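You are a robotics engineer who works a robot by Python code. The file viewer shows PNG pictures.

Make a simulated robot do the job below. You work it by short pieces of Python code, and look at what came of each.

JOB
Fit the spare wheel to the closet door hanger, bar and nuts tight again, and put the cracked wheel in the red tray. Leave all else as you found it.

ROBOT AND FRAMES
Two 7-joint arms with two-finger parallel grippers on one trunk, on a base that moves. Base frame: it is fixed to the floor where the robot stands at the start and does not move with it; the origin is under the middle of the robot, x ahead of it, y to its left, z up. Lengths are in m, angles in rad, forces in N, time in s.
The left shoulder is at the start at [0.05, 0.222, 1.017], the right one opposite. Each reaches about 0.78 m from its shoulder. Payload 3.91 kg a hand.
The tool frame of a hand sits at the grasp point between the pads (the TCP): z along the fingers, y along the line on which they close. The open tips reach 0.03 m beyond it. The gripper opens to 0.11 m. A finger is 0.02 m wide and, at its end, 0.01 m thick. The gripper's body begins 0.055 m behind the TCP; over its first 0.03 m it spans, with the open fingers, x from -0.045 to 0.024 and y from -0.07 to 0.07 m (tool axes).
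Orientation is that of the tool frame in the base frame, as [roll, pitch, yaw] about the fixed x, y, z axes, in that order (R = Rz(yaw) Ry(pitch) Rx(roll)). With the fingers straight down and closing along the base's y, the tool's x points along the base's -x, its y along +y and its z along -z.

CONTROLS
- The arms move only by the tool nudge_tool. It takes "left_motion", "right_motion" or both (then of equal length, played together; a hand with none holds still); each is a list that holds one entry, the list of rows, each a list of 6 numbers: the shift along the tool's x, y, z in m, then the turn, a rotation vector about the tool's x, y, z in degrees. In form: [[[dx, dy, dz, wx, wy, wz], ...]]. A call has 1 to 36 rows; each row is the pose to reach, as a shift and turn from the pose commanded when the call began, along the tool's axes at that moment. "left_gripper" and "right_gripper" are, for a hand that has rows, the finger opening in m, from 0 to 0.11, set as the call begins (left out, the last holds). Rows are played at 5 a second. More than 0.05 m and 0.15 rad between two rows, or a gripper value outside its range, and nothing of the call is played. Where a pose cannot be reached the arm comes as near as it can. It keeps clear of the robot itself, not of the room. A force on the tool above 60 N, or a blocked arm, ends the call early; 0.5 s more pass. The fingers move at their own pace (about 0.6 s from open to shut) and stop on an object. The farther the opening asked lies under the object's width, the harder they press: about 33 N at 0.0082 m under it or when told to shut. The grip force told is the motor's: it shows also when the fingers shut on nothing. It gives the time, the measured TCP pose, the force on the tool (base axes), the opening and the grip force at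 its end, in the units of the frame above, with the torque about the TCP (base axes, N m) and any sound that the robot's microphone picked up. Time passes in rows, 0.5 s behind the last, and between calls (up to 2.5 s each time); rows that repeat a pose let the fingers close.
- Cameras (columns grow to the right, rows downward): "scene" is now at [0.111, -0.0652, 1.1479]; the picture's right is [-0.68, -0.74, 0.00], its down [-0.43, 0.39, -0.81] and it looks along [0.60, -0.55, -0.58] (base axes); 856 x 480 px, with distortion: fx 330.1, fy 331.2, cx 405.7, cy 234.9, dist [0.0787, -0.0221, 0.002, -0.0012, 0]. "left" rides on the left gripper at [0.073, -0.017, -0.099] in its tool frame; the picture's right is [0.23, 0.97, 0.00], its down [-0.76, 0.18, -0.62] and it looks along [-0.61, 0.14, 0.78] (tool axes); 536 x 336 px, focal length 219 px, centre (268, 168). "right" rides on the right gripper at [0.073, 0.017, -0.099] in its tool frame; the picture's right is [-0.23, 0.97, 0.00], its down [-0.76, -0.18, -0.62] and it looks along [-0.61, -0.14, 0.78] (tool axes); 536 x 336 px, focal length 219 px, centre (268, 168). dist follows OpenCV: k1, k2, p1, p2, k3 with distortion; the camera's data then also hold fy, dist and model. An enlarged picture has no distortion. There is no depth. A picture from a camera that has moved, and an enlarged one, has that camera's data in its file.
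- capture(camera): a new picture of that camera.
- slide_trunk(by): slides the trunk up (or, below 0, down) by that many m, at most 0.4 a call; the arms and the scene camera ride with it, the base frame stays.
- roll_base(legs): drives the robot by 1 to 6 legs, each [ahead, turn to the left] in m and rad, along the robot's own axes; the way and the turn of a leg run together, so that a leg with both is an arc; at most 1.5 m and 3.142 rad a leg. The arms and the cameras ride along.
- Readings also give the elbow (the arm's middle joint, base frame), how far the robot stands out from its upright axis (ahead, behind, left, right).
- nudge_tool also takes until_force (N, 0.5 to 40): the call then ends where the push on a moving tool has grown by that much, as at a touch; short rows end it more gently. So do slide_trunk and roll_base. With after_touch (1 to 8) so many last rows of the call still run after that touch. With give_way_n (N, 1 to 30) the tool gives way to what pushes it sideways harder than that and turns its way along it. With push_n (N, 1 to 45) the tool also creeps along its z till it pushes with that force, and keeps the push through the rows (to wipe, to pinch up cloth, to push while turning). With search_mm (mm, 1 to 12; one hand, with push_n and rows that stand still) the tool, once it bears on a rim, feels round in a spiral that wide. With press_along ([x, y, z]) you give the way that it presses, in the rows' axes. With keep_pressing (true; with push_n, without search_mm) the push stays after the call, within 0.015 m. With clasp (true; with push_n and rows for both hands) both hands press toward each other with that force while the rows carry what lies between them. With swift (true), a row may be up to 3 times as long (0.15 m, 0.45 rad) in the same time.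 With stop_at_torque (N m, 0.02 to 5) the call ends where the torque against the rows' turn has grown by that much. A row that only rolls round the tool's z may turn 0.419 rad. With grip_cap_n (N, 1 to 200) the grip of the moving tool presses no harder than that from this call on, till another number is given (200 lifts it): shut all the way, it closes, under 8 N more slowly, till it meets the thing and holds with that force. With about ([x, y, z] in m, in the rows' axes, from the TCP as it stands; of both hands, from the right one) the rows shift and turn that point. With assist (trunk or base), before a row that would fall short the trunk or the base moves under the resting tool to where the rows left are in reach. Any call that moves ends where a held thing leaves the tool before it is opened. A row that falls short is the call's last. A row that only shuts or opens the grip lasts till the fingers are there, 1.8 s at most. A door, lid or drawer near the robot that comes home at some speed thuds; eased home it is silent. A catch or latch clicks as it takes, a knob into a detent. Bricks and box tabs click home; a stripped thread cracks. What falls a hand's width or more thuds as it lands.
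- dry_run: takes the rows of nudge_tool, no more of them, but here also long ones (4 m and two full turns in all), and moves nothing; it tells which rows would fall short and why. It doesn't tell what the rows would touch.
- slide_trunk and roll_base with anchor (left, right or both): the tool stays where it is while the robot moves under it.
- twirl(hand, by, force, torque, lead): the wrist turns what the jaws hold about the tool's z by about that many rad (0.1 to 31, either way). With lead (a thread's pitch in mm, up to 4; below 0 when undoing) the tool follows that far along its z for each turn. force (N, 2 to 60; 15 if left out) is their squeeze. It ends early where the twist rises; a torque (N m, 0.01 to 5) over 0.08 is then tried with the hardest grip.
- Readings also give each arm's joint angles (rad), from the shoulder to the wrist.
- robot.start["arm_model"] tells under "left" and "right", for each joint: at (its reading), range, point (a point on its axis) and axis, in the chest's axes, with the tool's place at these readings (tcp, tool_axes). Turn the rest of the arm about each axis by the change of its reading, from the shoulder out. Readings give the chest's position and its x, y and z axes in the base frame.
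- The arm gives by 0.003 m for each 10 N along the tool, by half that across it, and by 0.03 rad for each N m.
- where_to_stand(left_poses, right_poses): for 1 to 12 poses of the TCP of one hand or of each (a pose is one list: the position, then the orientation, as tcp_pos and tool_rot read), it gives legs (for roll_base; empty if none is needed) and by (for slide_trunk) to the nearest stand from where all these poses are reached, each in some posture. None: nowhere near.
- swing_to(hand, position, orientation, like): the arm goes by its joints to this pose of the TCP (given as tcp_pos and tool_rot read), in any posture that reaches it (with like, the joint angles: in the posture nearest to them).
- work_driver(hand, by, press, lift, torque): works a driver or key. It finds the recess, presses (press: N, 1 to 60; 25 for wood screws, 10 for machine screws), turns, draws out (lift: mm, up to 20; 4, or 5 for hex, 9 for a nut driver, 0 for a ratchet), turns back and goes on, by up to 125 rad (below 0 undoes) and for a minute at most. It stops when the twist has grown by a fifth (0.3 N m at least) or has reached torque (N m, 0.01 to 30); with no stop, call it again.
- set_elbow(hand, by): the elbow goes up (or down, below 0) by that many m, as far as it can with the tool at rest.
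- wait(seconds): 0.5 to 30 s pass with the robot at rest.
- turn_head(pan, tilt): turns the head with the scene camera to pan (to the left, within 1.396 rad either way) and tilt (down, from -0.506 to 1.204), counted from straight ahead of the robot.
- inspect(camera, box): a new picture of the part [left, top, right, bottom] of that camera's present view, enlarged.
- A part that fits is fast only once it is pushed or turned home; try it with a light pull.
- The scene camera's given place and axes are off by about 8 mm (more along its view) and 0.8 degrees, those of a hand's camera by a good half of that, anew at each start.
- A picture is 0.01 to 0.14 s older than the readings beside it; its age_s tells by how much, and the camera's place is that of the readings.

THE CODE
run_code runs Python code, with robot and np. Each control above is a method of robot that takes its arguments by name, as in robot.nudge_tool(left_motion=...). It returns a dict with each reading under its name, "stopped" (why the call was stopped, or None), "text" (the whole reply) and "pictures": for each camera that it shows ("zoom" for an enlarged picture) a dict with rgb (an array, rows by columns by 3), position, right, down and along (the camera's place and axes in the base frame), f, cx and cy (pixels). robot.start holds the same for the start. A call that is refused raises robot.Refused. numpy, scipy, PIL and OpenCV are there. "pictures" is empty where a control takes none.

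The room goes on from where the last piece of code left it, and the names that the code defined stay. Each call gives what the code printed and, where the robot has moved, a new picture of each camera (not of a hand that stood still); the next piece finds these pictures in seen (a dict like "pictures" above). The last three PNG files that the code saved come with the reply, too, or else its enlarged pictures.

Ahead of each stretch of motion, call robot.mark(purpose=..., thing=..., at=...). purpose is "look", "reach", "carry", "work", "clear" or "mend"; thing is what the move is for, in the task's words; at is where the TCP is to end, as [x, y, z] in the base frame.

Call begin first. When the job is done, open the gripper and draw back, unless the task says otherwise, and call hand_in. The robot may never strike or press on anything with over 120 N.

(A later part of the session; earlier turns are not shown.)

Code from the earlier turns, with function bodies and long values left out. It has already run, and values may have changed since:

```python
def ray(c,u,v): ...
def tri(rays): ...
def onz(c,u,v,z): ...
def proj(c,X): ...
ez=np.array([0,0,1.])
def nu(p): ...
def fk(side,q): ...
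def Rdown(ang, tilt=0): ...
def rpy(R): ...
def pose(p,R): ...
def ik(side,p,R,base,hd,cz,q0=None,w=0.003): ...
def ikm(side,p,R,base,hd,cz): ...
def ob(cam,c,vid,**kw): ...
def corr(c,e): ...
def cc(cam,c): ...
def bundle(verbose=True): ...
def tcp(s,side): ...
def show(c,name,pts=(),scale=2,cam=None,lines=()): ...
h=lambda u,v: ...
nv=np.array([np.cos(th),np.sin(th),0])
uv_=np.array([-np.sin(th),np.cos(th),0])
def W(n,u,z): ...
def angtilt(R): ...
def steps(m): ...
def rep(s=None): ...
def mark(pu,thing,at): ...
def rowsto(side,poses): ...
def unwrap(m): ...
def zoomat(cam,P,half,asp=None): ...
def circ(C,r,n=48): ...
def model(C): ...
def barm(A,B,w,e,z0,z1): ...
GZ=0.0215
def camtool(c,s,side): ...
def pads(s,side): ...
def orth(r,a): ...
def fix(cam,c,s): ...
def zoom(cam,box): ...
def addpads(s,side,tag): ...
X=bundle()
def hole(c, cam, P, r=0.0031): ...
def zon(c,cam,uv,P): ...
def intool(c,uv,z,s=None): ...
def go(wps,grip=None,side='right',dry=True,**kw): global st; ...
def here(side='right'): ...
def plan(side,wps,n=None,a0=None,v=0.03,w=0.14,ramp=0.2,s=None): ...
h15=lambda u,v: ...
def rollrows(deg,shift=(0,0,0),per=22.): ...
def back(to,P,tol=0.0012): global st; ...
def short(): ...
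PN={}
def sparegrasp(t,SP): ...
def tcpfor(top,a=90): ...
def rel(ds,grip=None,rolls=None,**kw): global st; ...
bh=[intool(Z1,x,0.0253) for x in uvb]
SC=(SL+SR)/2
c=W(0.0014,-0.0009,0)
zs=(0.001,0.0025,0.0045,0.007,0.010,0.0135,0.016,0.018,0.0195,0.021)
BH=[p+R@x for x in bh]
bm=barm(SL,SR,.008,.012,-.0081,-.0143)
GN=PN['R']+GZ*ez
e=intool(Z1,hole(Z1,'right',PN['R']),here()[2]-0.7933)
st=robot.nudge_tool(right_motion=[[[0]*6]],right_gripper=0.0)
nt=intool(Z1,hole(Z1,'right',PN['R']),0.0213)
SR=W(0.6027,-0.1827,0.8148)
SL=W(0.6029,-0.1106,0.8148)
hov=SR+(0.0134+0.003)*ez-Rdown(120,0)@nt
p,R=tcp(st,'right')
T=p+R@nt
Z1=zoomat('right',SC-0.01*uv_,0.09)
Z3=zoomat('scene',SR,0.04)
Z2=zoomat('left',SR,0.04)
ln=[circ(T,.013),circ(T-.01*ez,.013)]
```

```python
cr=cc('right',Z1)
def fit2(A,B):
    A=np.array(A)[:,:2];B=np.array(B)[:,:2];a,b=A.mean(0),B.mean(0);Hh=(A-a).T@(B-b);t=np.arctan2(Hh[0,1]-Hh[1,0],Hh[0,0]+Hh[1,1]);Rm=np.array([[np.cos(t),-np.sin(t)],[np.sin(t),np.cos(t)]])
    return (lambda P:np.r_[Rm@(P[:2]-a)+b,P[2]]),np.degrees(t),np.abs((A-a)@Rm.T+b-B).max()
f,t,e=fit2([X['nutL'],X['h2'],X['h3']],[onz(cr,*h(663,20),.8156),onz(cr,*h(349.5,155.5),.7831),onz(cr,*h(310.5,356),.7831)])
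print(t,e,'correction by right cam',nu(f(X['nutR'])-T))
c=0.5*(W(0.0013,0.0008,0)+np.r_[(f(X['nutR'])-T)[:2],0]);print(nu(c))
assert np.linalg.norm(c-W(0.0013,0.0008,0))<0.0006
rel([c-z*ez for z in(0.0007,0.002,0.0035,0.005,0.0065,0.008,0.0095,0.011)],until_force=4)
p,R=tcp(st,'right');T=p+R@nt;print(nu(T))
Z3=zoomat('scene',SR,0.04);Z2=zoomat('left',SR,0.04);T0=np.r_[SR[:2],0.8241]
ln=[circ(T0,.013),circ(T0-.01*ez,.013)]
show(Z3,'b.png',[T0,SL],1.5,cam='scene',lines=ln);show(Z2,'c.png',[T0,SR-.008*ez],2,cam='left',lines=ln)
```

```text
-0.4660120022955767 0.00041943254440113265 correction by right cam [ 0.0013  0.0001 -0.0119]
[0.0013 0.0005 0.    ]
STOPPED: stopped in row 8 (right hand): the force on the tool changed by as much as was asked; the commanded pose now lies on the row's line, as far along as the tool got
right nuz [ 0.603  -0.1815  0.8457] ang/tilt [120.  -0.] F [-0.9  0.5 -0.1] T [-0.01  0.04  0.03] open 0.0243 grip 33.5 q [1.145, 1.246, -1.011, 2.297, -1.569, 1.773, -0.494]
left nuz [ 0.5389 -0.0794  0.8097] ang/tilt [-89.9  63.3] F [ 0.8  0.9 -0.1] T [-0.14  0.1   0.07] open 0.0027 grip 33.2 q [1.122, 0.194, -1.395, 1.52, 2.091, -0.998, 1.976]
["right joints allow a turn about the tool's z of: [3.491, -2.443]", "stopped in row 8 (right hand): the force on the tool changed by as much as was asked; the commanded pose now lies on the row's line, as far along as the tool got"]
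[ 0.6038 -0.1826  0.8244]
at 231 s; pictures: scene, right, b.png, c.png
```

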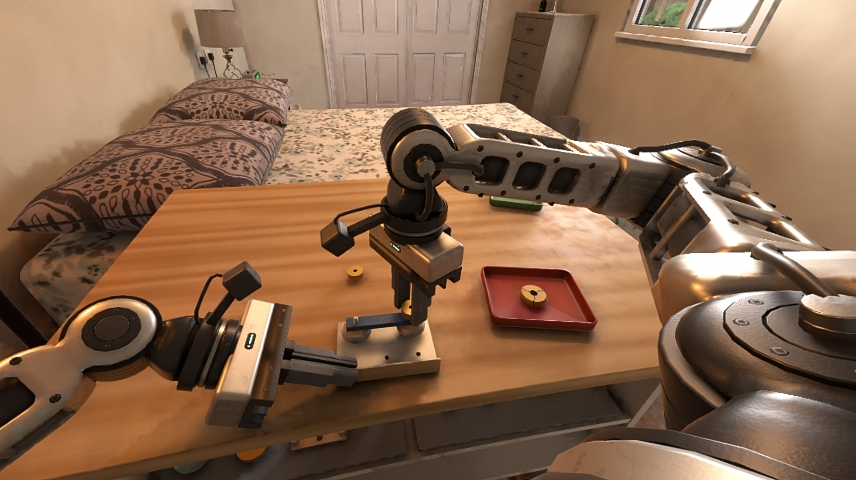

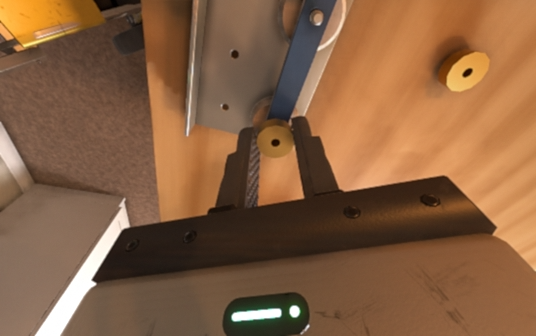

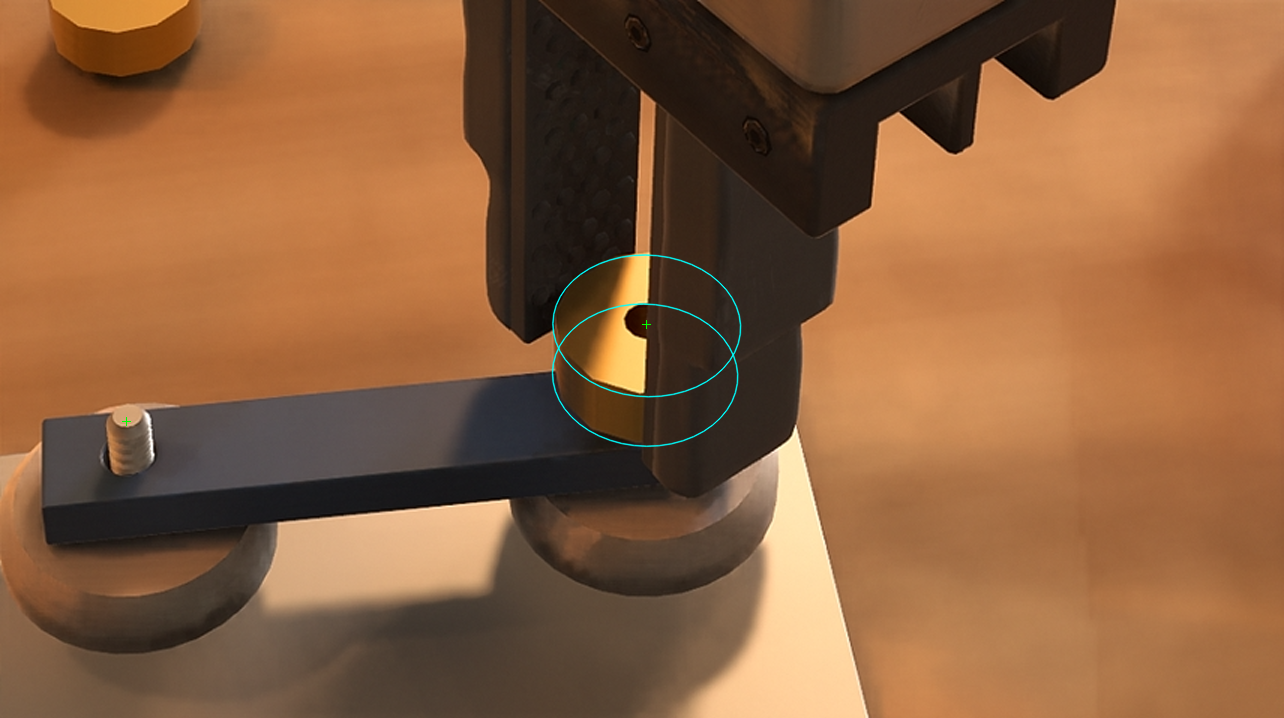

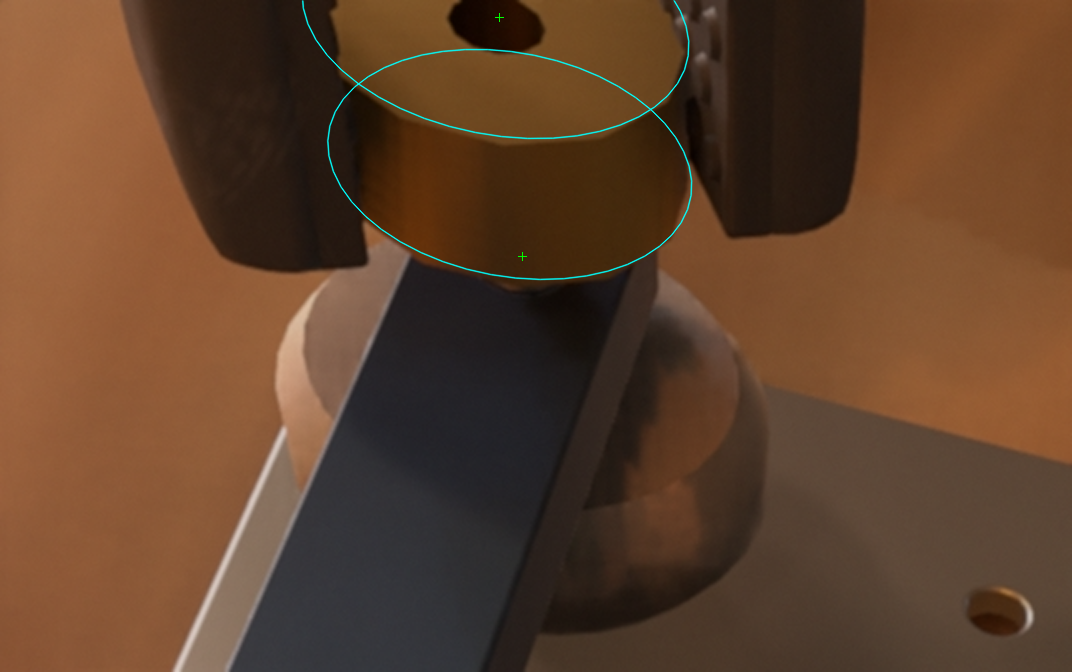

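```python
def turnrows(deg,per=8.3):
    n=int(np.ceil(abs(deg)/per))+1;w=np.ones(n);w[0]=w[-1]=.5;f=np.cumsum(w)/w.sum()
    return [[[0,0,0,0,0,float(deg*x)] for x in f]]
mark('work','right nut',np.r_[SR[:2],0.8415])
st=robot.nudge_tool(right_motion=turnrows(180),about=[-0.001,0.0,0.025],push_n=3,stop_at_torque=0.15);rep()
Z1=zoomat('right',T0,0.05);Z3=zoomat('scene',SR,0.04);Z2=zoomat('left',SR,0.04)
print(intool(Z1,hole(Z1,'right',T0),0.0213))
show(Z1,'a.png',[T0],2,cam='right');show(Z3,'b.png',[T0,SL],1.5,cam='scene',lines=ln);show(Z2,'c.png',[T0,SR-.008*ez],2,cam='left',lines=ln)
```

```text
right nuz [ 0.6045 -0.1848  0.846 ] ang/tilt [-60.1   0.2] F [ 0.7 -1.5  2.7] T [0.02 0.04 0.05] open 0.0243 grip 32.8 q [1.082, 1.241, -0.942, 2.295, -1.58, 1.796, 2.641]
left nuz [ 0.5388 -0.0791  0.8097] ang/tilt [-89.9  63.3] F [-0.5  1.3  0.1] T [-0.02  0.03  0.01] open 0.0027 grip 33.1 q [1.122, 0.194, -1.395, 1.52, 2.091, -0.998, 1.974]
["right joints allow a turn about the tool's z of: [0.349, -5.585]"]
[ 0.0007 -0.0015  0.0213]
at 236 s; pictures: scene, right, a.png, b.png, c.png
```

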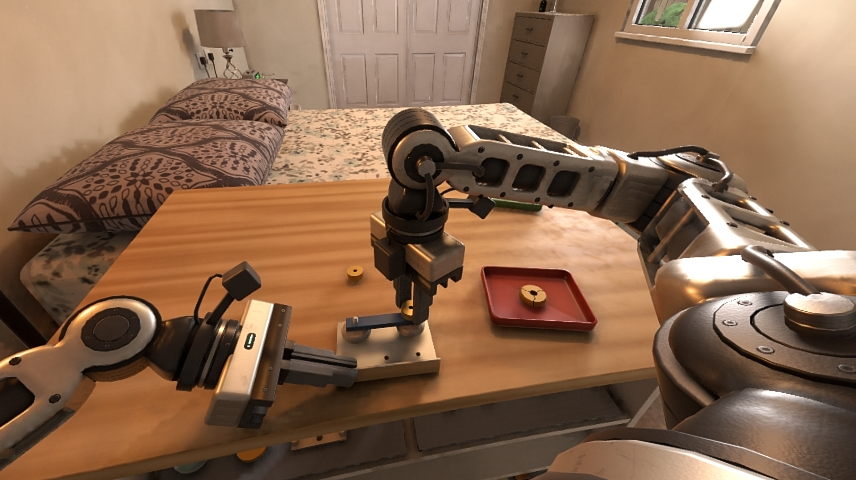

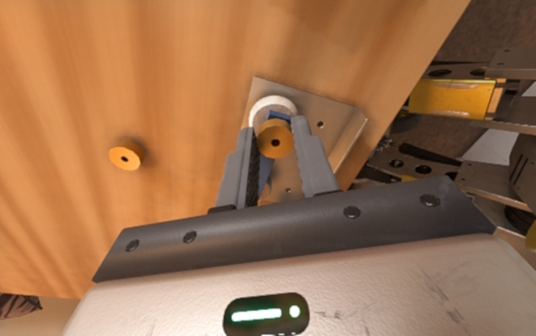

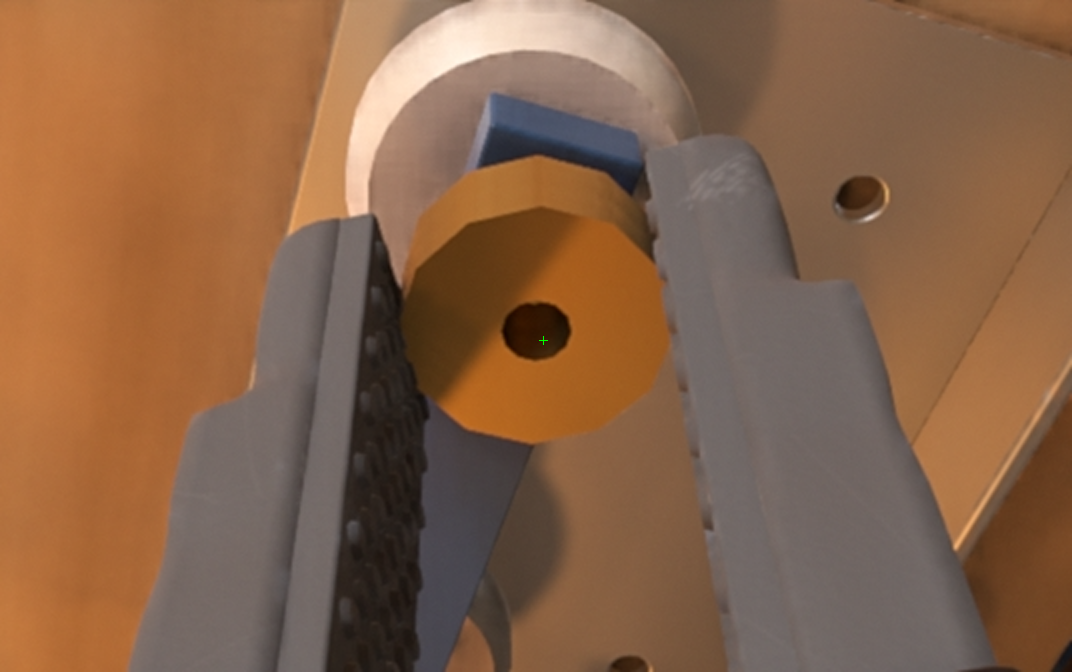

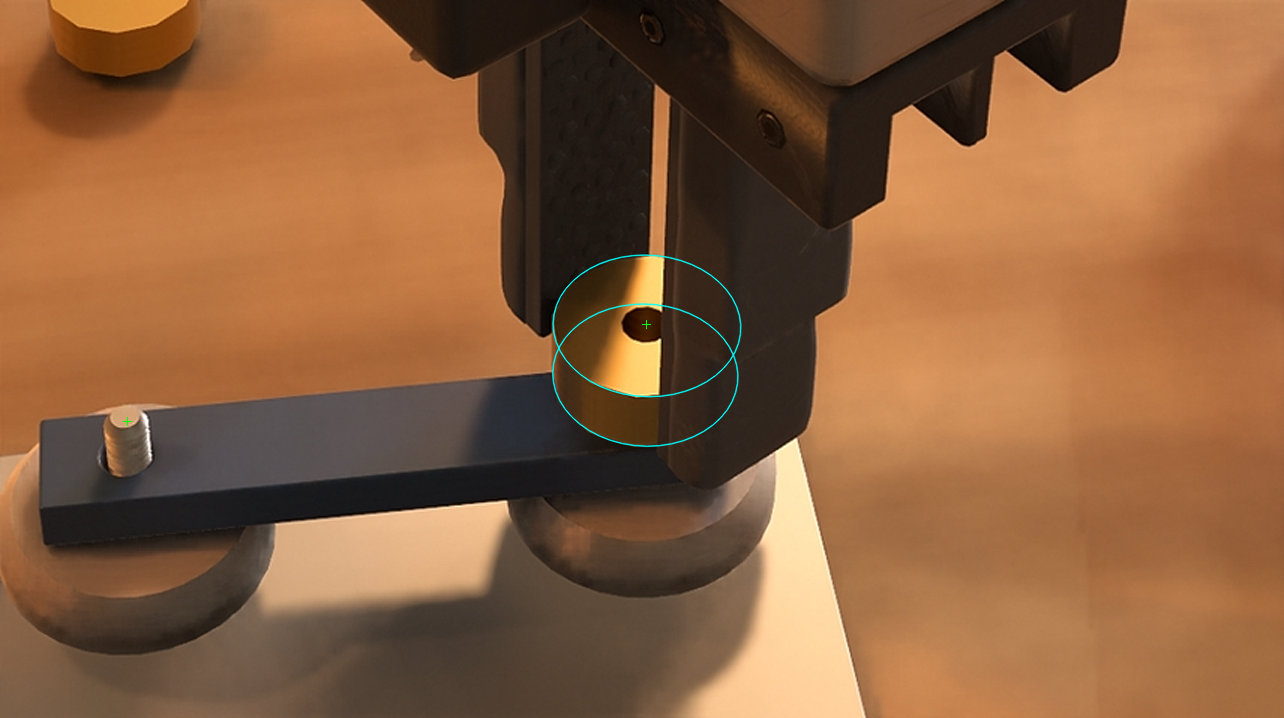

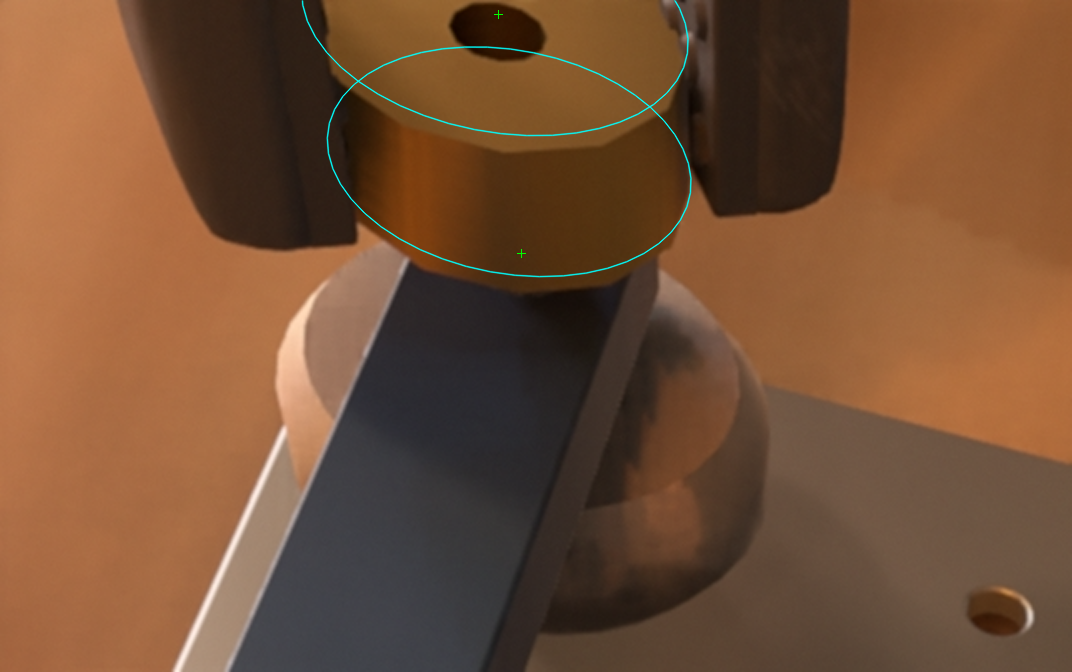

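```python
print(intool(Z1,h(536,331),0.0208))
st=robot.nudge_tool(right_motion=[[[0]*6]],right_gripper=0.036)
st=robot.nudge_tool(right_motion=rollrows(-180,(-0.0009,0,0)));short()
st=robot.twirl(hand='right',by=28,force=15,torque=0.45,lead=1.0);rep();print(st['time_s'])
T1=np.r_[SR[:2],0.8201];ln=[circ(T1,.013),circ(T1-.01*ez,.013)]
Z1=zoomat('right',T1,0.05);Z3=zoomat('scene',SR,0.04);Z2=zoomat('left',SR,0.04)
show(Z1,'a.png',[T1],2,cam='right');show(Z3,'b.png',[T1,SL],1.5,cam='scene',lines=ln);show(Z2,'c.png',[T1],2,cam='left',lines=ln)
```

```text
[-0.001   0.0002  0.0208]
239.4 [ 0.6032 -0.181   0.8444] [120.1  -0.1] [-0.4  0.   0.2] 0.0365 -0.499 None
STOPPED: it turns too hard, or the strokes slip, at about 0.31 N m
right nuz [ 0.6033 -0.1811  0.8395] ang/tilt [124.2  -0.5] F [ 0.2 -0.8 -0.2] T [-0.01  0.03  0.04] open 0.0396 grip 0.0 q [0.86, 1.159, -0.705, 2.295, -1.646, 1.902, -0.578]
left nuz [ 0.5389 -0.0793  0.8097] ang/tilt [269.9  63.3] F [0.2 0.2 0. ] T [-0.11 -0.03  0.12] open 0.0027 grip 32.8 q [1.121, 0.194, -1.396, 1.52, 2.089, -0.997, 1.976]
['left_mean force: [-0.12, 0.38, 0.37]', 'right_mean force: [-0.02, -0.44, 0.3]', 'fingers rolled: 22.707', 'strokes: 11']
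299.6
at 300 s; pictures: scene, right, a.png, b.png, c.png
```

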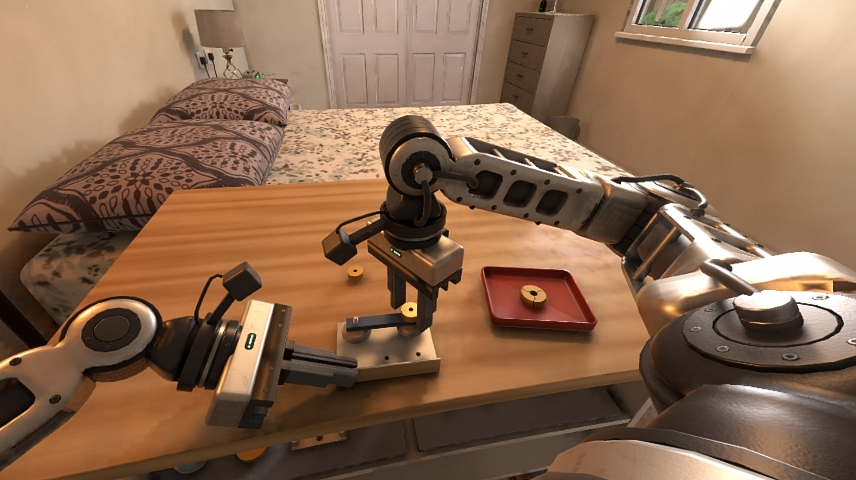

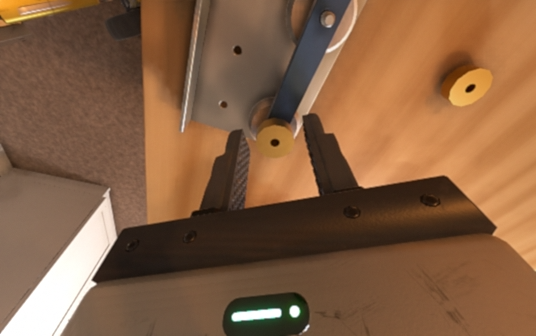

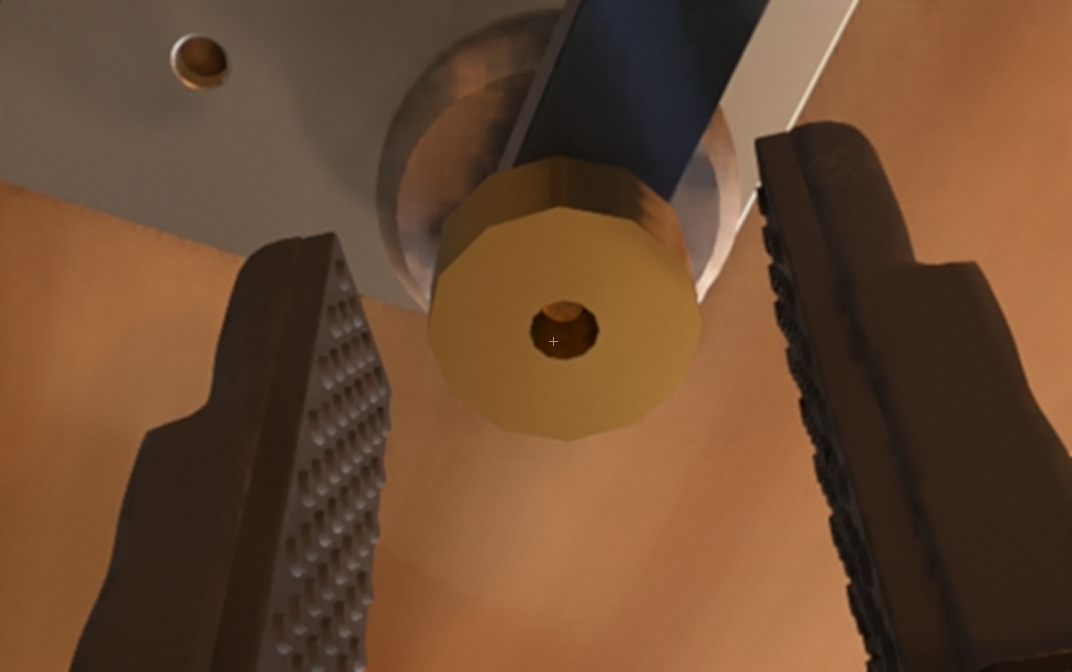

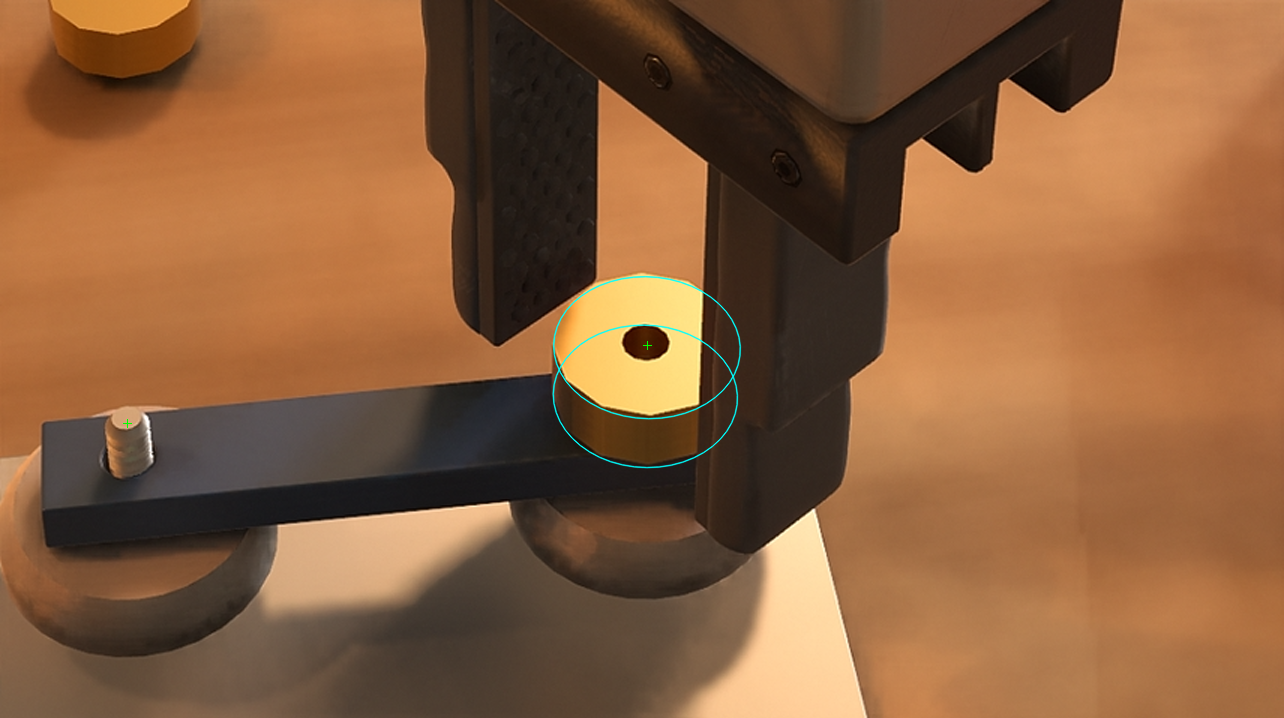

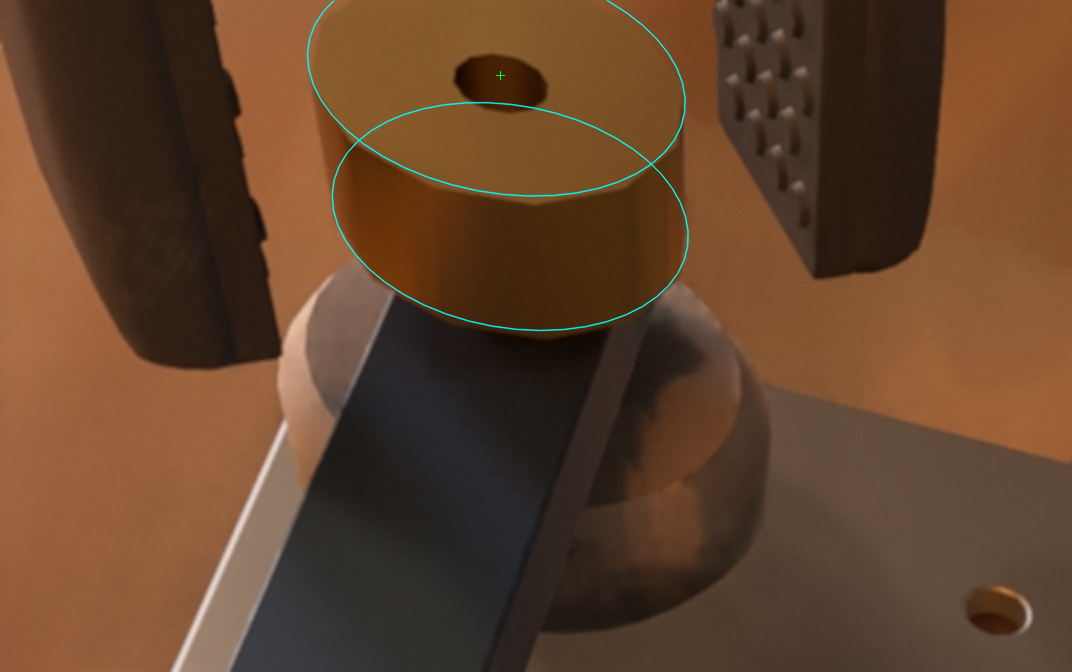

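```python
print('height now',zon(Z2,'left',h(500.5,83),T1),zon(Z3,'scene',h15(645.5,342),T1))
GN=PN['L']+GZ*ez
p=here();mark('reach','left nut',GN)
go([(p+0.022*ez,123,0),(W(0.69,-0.13,0.860),97,0),(GN+0.022*ez,90,0),(GN+0.004*ez,90,0)],grip=0.04,v=0.018,ramp=0.3,a0=120)
Z1=zoomat('right',PN['L'],0.05);uvh=hole(Z1,'right',PN['L']);e=intool(Z1,uvh,here()[2]-0.7933);print(e,uvh*2)
print('elbow',nu(np.array(st['right_elbow'])))
Z3=zoomat('scene',SC-.005*ez,0.06);Z2=zoomat('left',SC+0.008*uv_-.005*ez,0.075)
show(Z1,'a.png',[PN['L']],2,cam='right');show(Z3,'b.png',[SL,T1],1.5,cam='scene');show(Z2,'c.png',[SL,T1],2,cam='left')
```

```text
height now [ 0.6027 -0.1827  0.8196] [ 0.6027 -0.1825  0.8208]
right nuz [ 0.7193 -0.1117  0.8191] ang/tilt [90.2 -0.2] F [ 0.1  1.1 -0.6] T [ 0.    0.   -0.01] open 0.0396 grip 0.0 q [1.232, 0.932, -1.131, 1.728, -1.747, 1.766, -0.253]
left nuz [ 0.539  -0.0794  0.8098] ang/tilt [269.8  63.3] F [-0.3  1.7 -0.2] T [-0.2   0.08  0.08] open 0.0027 grip 33.5 q [1.124, 0.194, -1.395, 1.52, 2.091, -0.998, 1.977]
["right joints allow a turn about the tool's z of: [3.316, -2.618]"]
[0.0017 0.0013 0.0258] [557.8792 315.715 ]
elbow [ 0.6322 -0.3819  0.9568]
at 303 s; pictures: scene, right, a.png, b.png, c.png
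```

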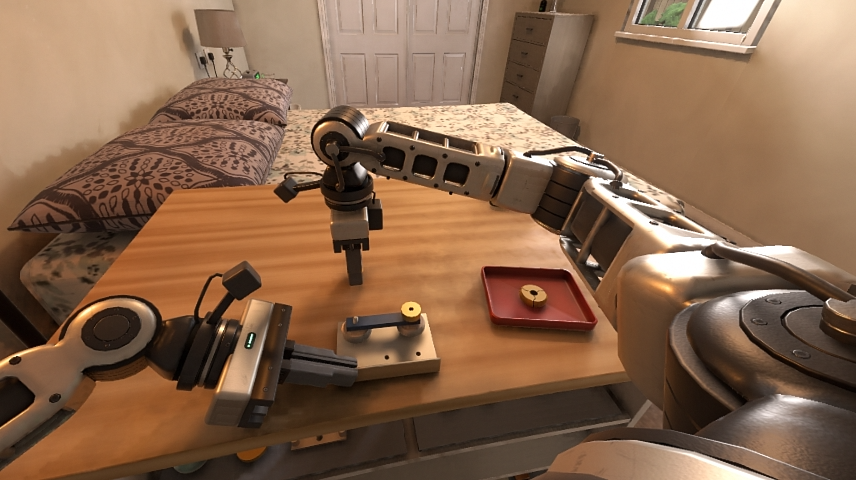

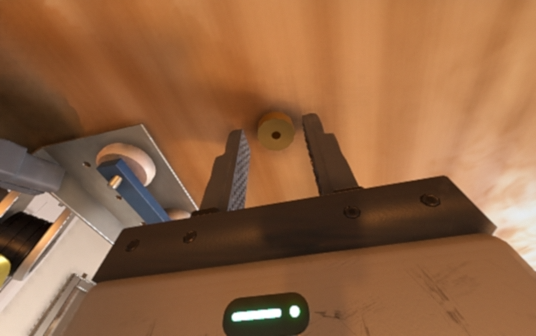

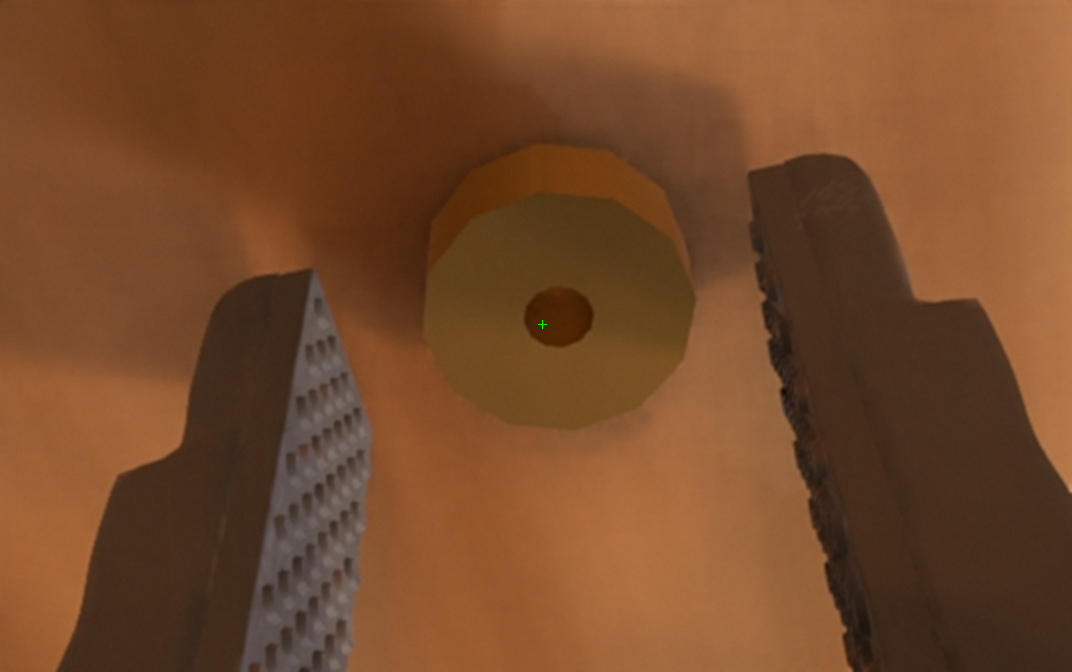

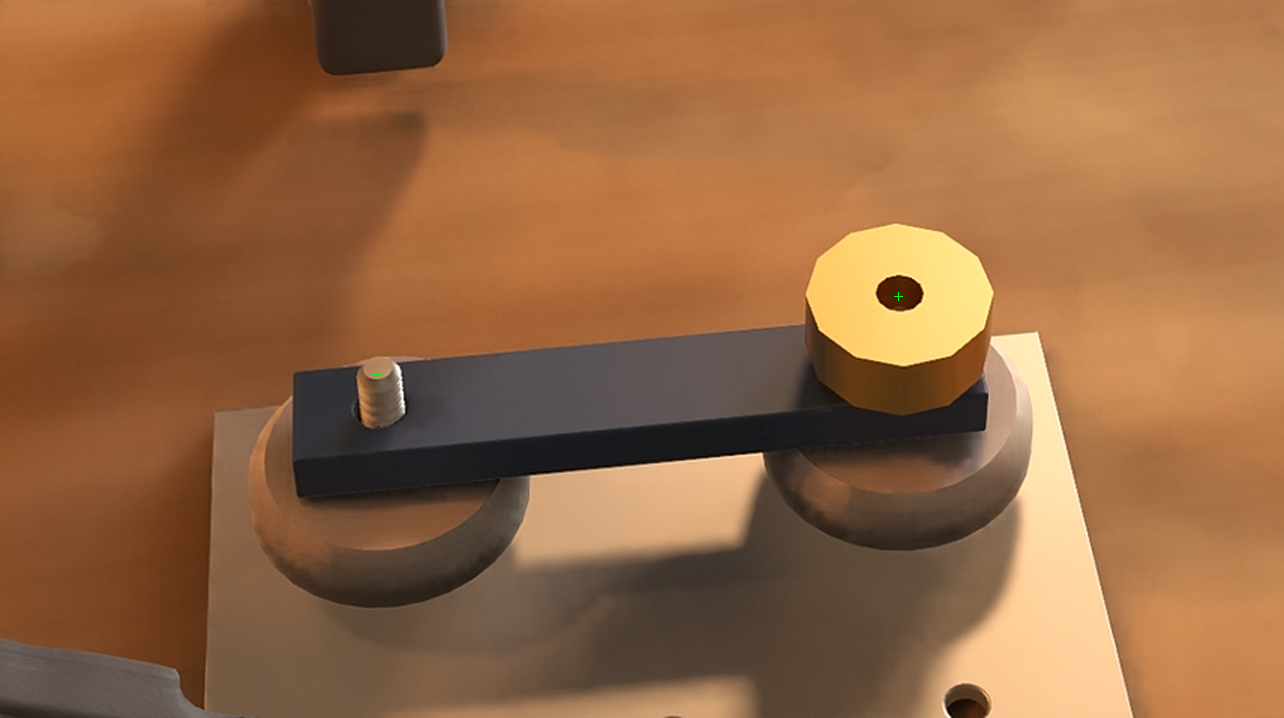

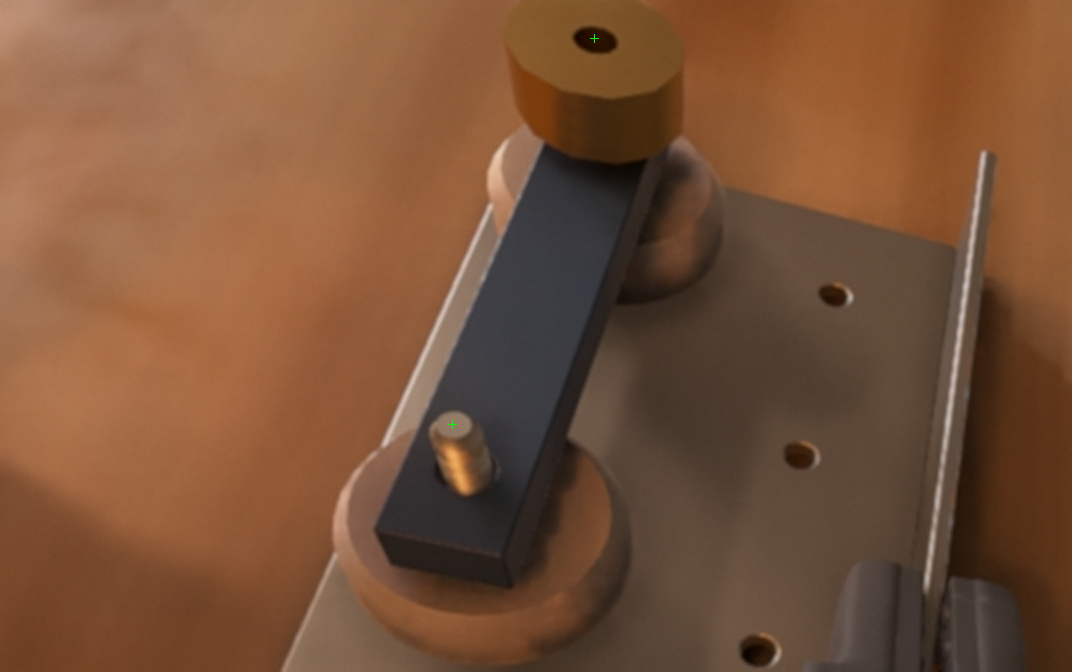

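```python
SLs=onz(cc('scene',Z3),*h15(379,368),.8148);SLl=onz(cc('left',Z2),*h(454,425),.8148);print(nu(SLs),nu(SLl));SL=W(0.6032,-0.1107,0.8148)
st=robot.nudge_tool(right_motion=[[[0.0012,0.0012,0.002,0,0,-2],[0.0012,0.0012,0.0038,0,0,-3]]])
st=robot.nudge_tool(right_motion=[[[0]*6]],right_gripper=0.0);rep()
assert 0.022<st['right_opening']<0.028
Z1=zoomat('right',PN['L'],0.05);nt=intool(Z1,hole(Z1,'right',PN['L']),0.0215);print(nt,here()[2]-.7933)
assert np.abs(nt[:2]).max()<0.0025
hov=SL+(0.0134+0.003)*ez-Rdown(93,0)@nt
p=here();mark('carry','left nut',hov-0.007*ez)
go([(p+0.025*ez-0.004*nv,93,0),(hov+0.010*ez+0.04*nv,93,0),(hov,93,0)],v=0.017,ramp=0.3)
p,R=tcp(st,'right');T=p+R@nt;print(nu(T))
Z1=zoomat('right',SL-0.01*uv_,0.08);Z3=zoomat('scene',SL,0.04);Z2=zoomat('left',SL+.002*ez,0.05)
ln=[circ(T,.013),circ(T-.01*ez,.013),circ(SL-.0163*ez,.0168)]
show(Z1,'a.png',[T,SL,T1],2,cam='right',lines=ln[2:]);show(Z3,'b.png',[T,SL,T1],1.5,cam='scene',lines=ln);show(Z2,'c.png',[T,SL,SL-.008*ez],2,cam='left',lines=ln)
```

```text
[ 0.6039 -0.1109  0.8148] [ 0.6027 -0.1105  0.8148]
right nuz [ 0.7208 -0.1099  0.8152] ang/tilt [92.9 -0.2] F [ 0.4  0.5 -0.5] T [-0.04  0.02 -0.02] open 0.0246 grip 33.1 q [1.229, 0.927, -1.136, 1.719, -1.754, 1.756, -0.305]
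left nuz [ 0.539  -0.0794  0.8098] ang/tilt [269.9  63.3] F [0.7 0.9 0. ] T [-0.16  0.05  0.09] open 0.0027 grip 33.0 q [1.122, 0.194, -1.395, 1.52, 2.091, -0.998, 1.976]
['left_mean force: [0.16, -0.1, 0.08]', 'right_mean force: [-0.08, 0.13, 0.14]', "right joints allow a turn about the tool's z of: [3.316, -2.618]"]
[0.0004 0.0003 0.0215] 0.02190000000000003
right nuz [ 0.6026 -0.1105  0.853 ] ang/tilt [93.  -0.1] F [ 0.7 -0.1  0. ] T [ 0.01  0.01 -0.01] open 0.0246 grip 33.3 q [1.297, 0.976, -1.15, 2.157, -1.59, 1.815, 0.112]
left nuz [ 0.5389 -0.0793  0.8098] ang/tilt [269.8  63.3] F [0.  0.  0.2] T [-0.2   0.03  0.03] open 0.0027 grip 33.2 q [1.121, 0.194, -1.396, 1.518, 2.091, -0.998, 1.972]
["right joints allow a turn about the tool's z of: [2.793, -2.967]"]
[ 0.6028 -0.1101  0.8315]
at 308 s; pictures: scene, right, a.png, b.png, c.png
```

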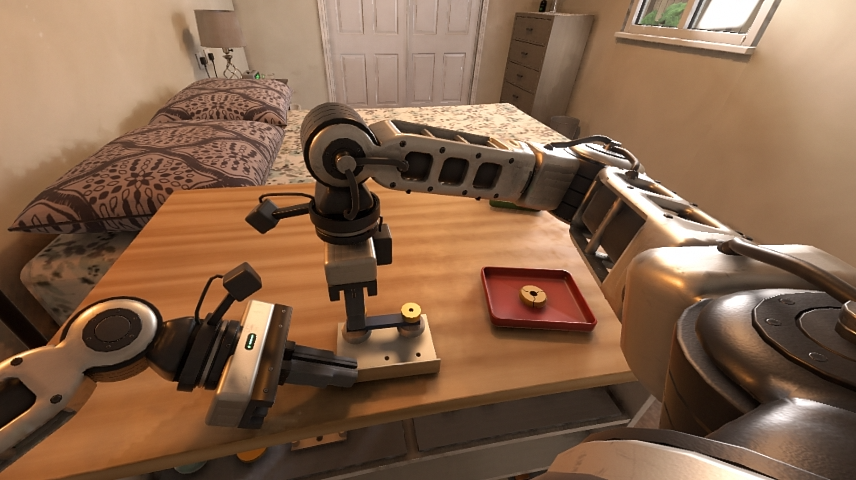

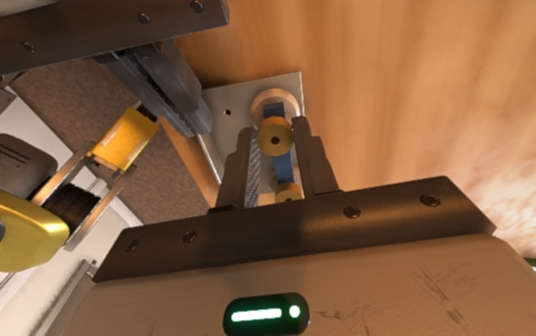

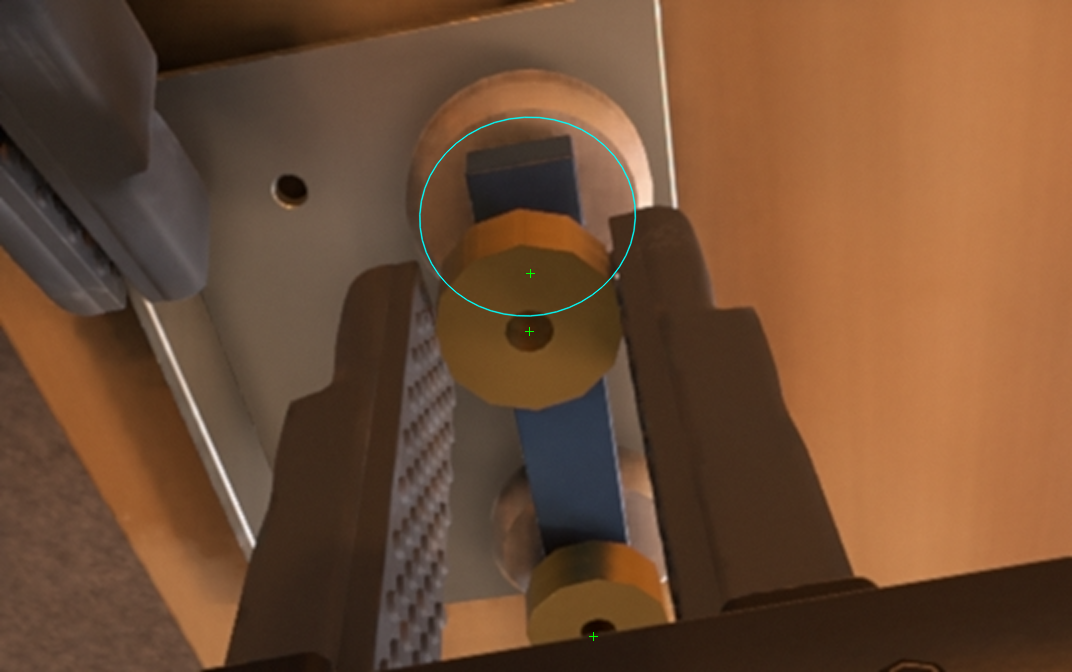

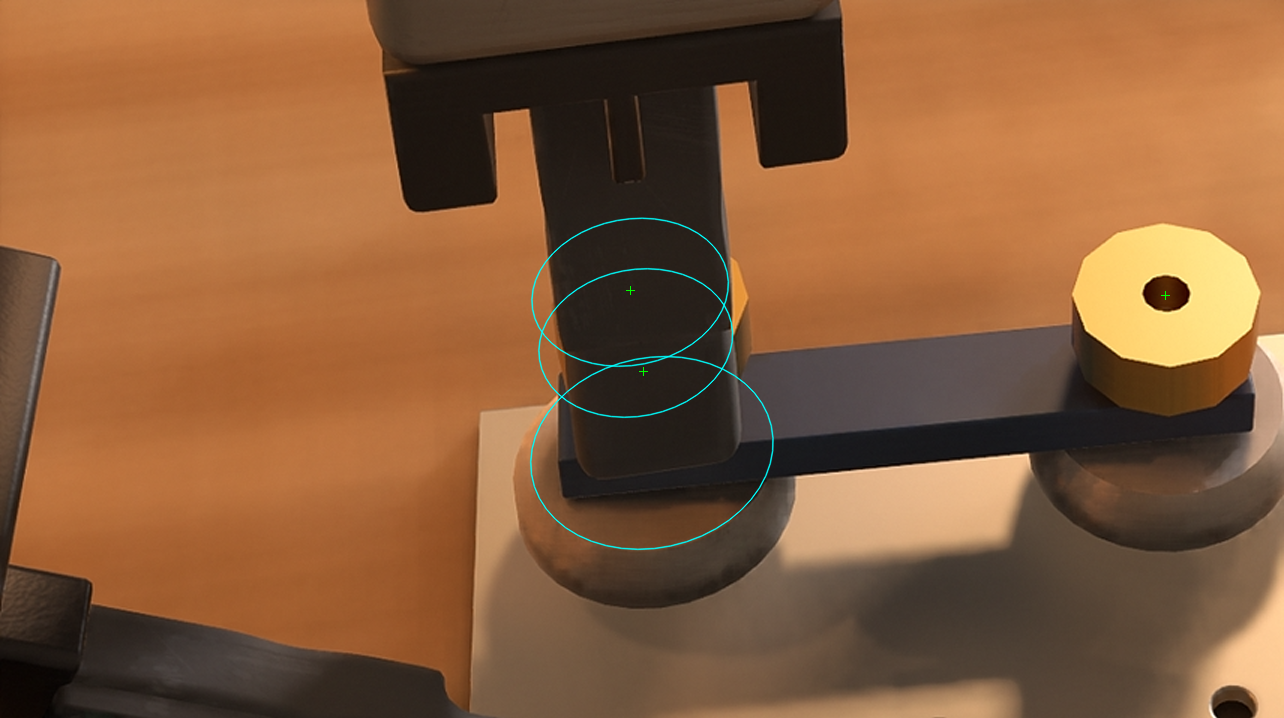

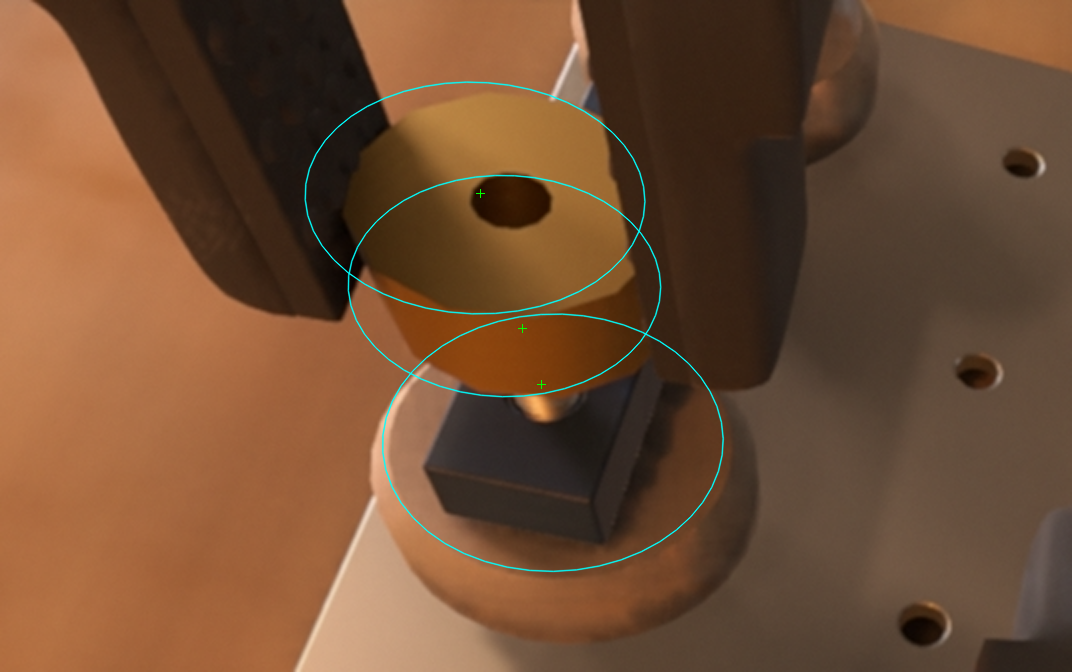

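```python
cr=cc('right',Z1);cs=cc('scene',Z3);cl=cc('left',Z2)
for z in(0.829,0.830,0.831,0.832): print(z,nu(onz(cl,*h(511,200),z)))
print('left cam stud',nu(onz(cl,*h(547,396),.8067)))
# nut vertex seen by the scene camera, finger corners
for z in(0.829,0.831): print('scene vertex',nu(onz(cs,*h15(748,298),z)))
f,t,e=fit2([X['nutR'],X['h1']],[onz(cr,*h(598.5,629),.8208),onz(cr,*h(289.5,191),.783)])
print(t,e,'right cam corr',nu(f(X['nutL'])-T))
for dz in(0,0.001,0.002):
    print(dz,[nu(onz(cr,*h(*uv),z+dz)) for uv,z in[((598.5,629),.8201),((289.5,191),.7823),((658,0),.7823),((676,205),.7823),((300,47),.7823),((570,2),.7823)]])
print([nu(X[k]) for k in('nutL','nutR','h1','farL')])
```

```text
0.829 [ 0.6015 -0.1125  0.829 ]
0.83 [ 0.601  -0.1115  0.83  ]
0.831 [ 0.6005 -0.1106  0.831 ]
0.832 [ 0.6    -0.1096  0.832 ]
left cam stud [ 0.6022 -0.1095  0.8067]
scene vertex [ 0.6016 -0.1256  0.829 ]
scene vertex [ 0.5998 -0.1257  0.831 ]
0.07808107588862791 0.0004964838616597911 right cam corr [ 0.0012  0.0015 -0.0114]
0 [array([ 0.6038, -0.181 ,  0.8201]), array([ 0.5638, -0.1055,  0.7823]), array([ 0.6279, -0.0862,  0.7823]), array([ 0.6278, -0.1202,  0.7823]), array([ 0.5726, -0.0829,  0.7823]), array([ 0.6147, -0.0841,  0.7823])]
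0.001 [array([ 0.6039, -0.1799,  0.8211]), array([ 0.5641, -0.1051,  0.7833]), array([ 0.6278, -0.0859,  0.7833]), array([ 0.6277, -0.1197,  0.7833]), array([ 0.5728, -0.0826,  0.7833]), array([ 0.6147, -0.0838,  0.7833])]
0.002 [array([ 0.604 , -0.1789,  0.8221]), array([ 0.5644, -0.1047,  0.7843]), array([ 0.6277, -0.0856,  0.7843]), array([ 0.6276, -0.1192,  0.7843]), array([ 0.573 , -0.0823,  0.7843]), array([ 0.6147, -0.0835,  0.7843])]
[array([ 0.6038, -0.1101,  0.8201]), array([ 0.6038, -0.1822,  0.8202]), array([ 0.5636, -0.1062,  0.7823]), array([ 0.6273, -0.0841,  0.7821])]
at 308 s; pictures: none, as the robot has not moved
```

```python
c=W(0.0012,0.0016,0)
rel([c-z*ez for z in(0.0005,0.0015,0.003,0.0045,0.006,0.0075,0.009,0.0105)],until_force=4)
p,R=tcp(st,'right');T=p+R@nt;print(nu(T))
Z3=zoomat('scene',SL,0.04);Z2=zoomat('left',SL,0.05);T0=np.r_[SL[:2],0.8241]
ln=[circ(T0,.013),circ(T0-.01*ez,.013)]
show(Z3,'b.png',[T0,T1],1.5,cam='scene',lines=ln);show(Z2,'c.png',[T0],2,cam='left',lines=ln)
```

```text
STOPPED: stopped in row 7 (right hand): the force on the tool changed by as much as was asked; the commanded pose now lies on the row's line, as far along as the tool got
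right nuz [ 0.6036 -0.1106  0.8478] ang/tilt [92.9 -0.1] F [-0.3  1.1  0.1] T [ 0.02  0.03 -0.02] open 0.0246 grip 33.8 q [1.286, 0.972, -1.157, 2.15, -1.606, 1.805, 0.106]
left nuz [ 0.5397 -0.0807  0.8101] ang/tilt [269.9  63.3] F [1.1 0.5 0.2] T [0.18 0.07 0.09] open 0.0027 grip 32.7 q [1.121, 0.192, -1.396, 1.517, 2.091, -0.998, 1.972]
["right joints allow a turn about the tool's z of: [2.793, -2.967]", "stopped in row 7 (right hand): the force on the tool changed by as much as was asked; the commanded pose now lies on the row's line, as far along as the tool got"]
[ 0.6038 -0.1103  0.8263]
at 310 s; pictures: scene, right, b.png, c.png
```

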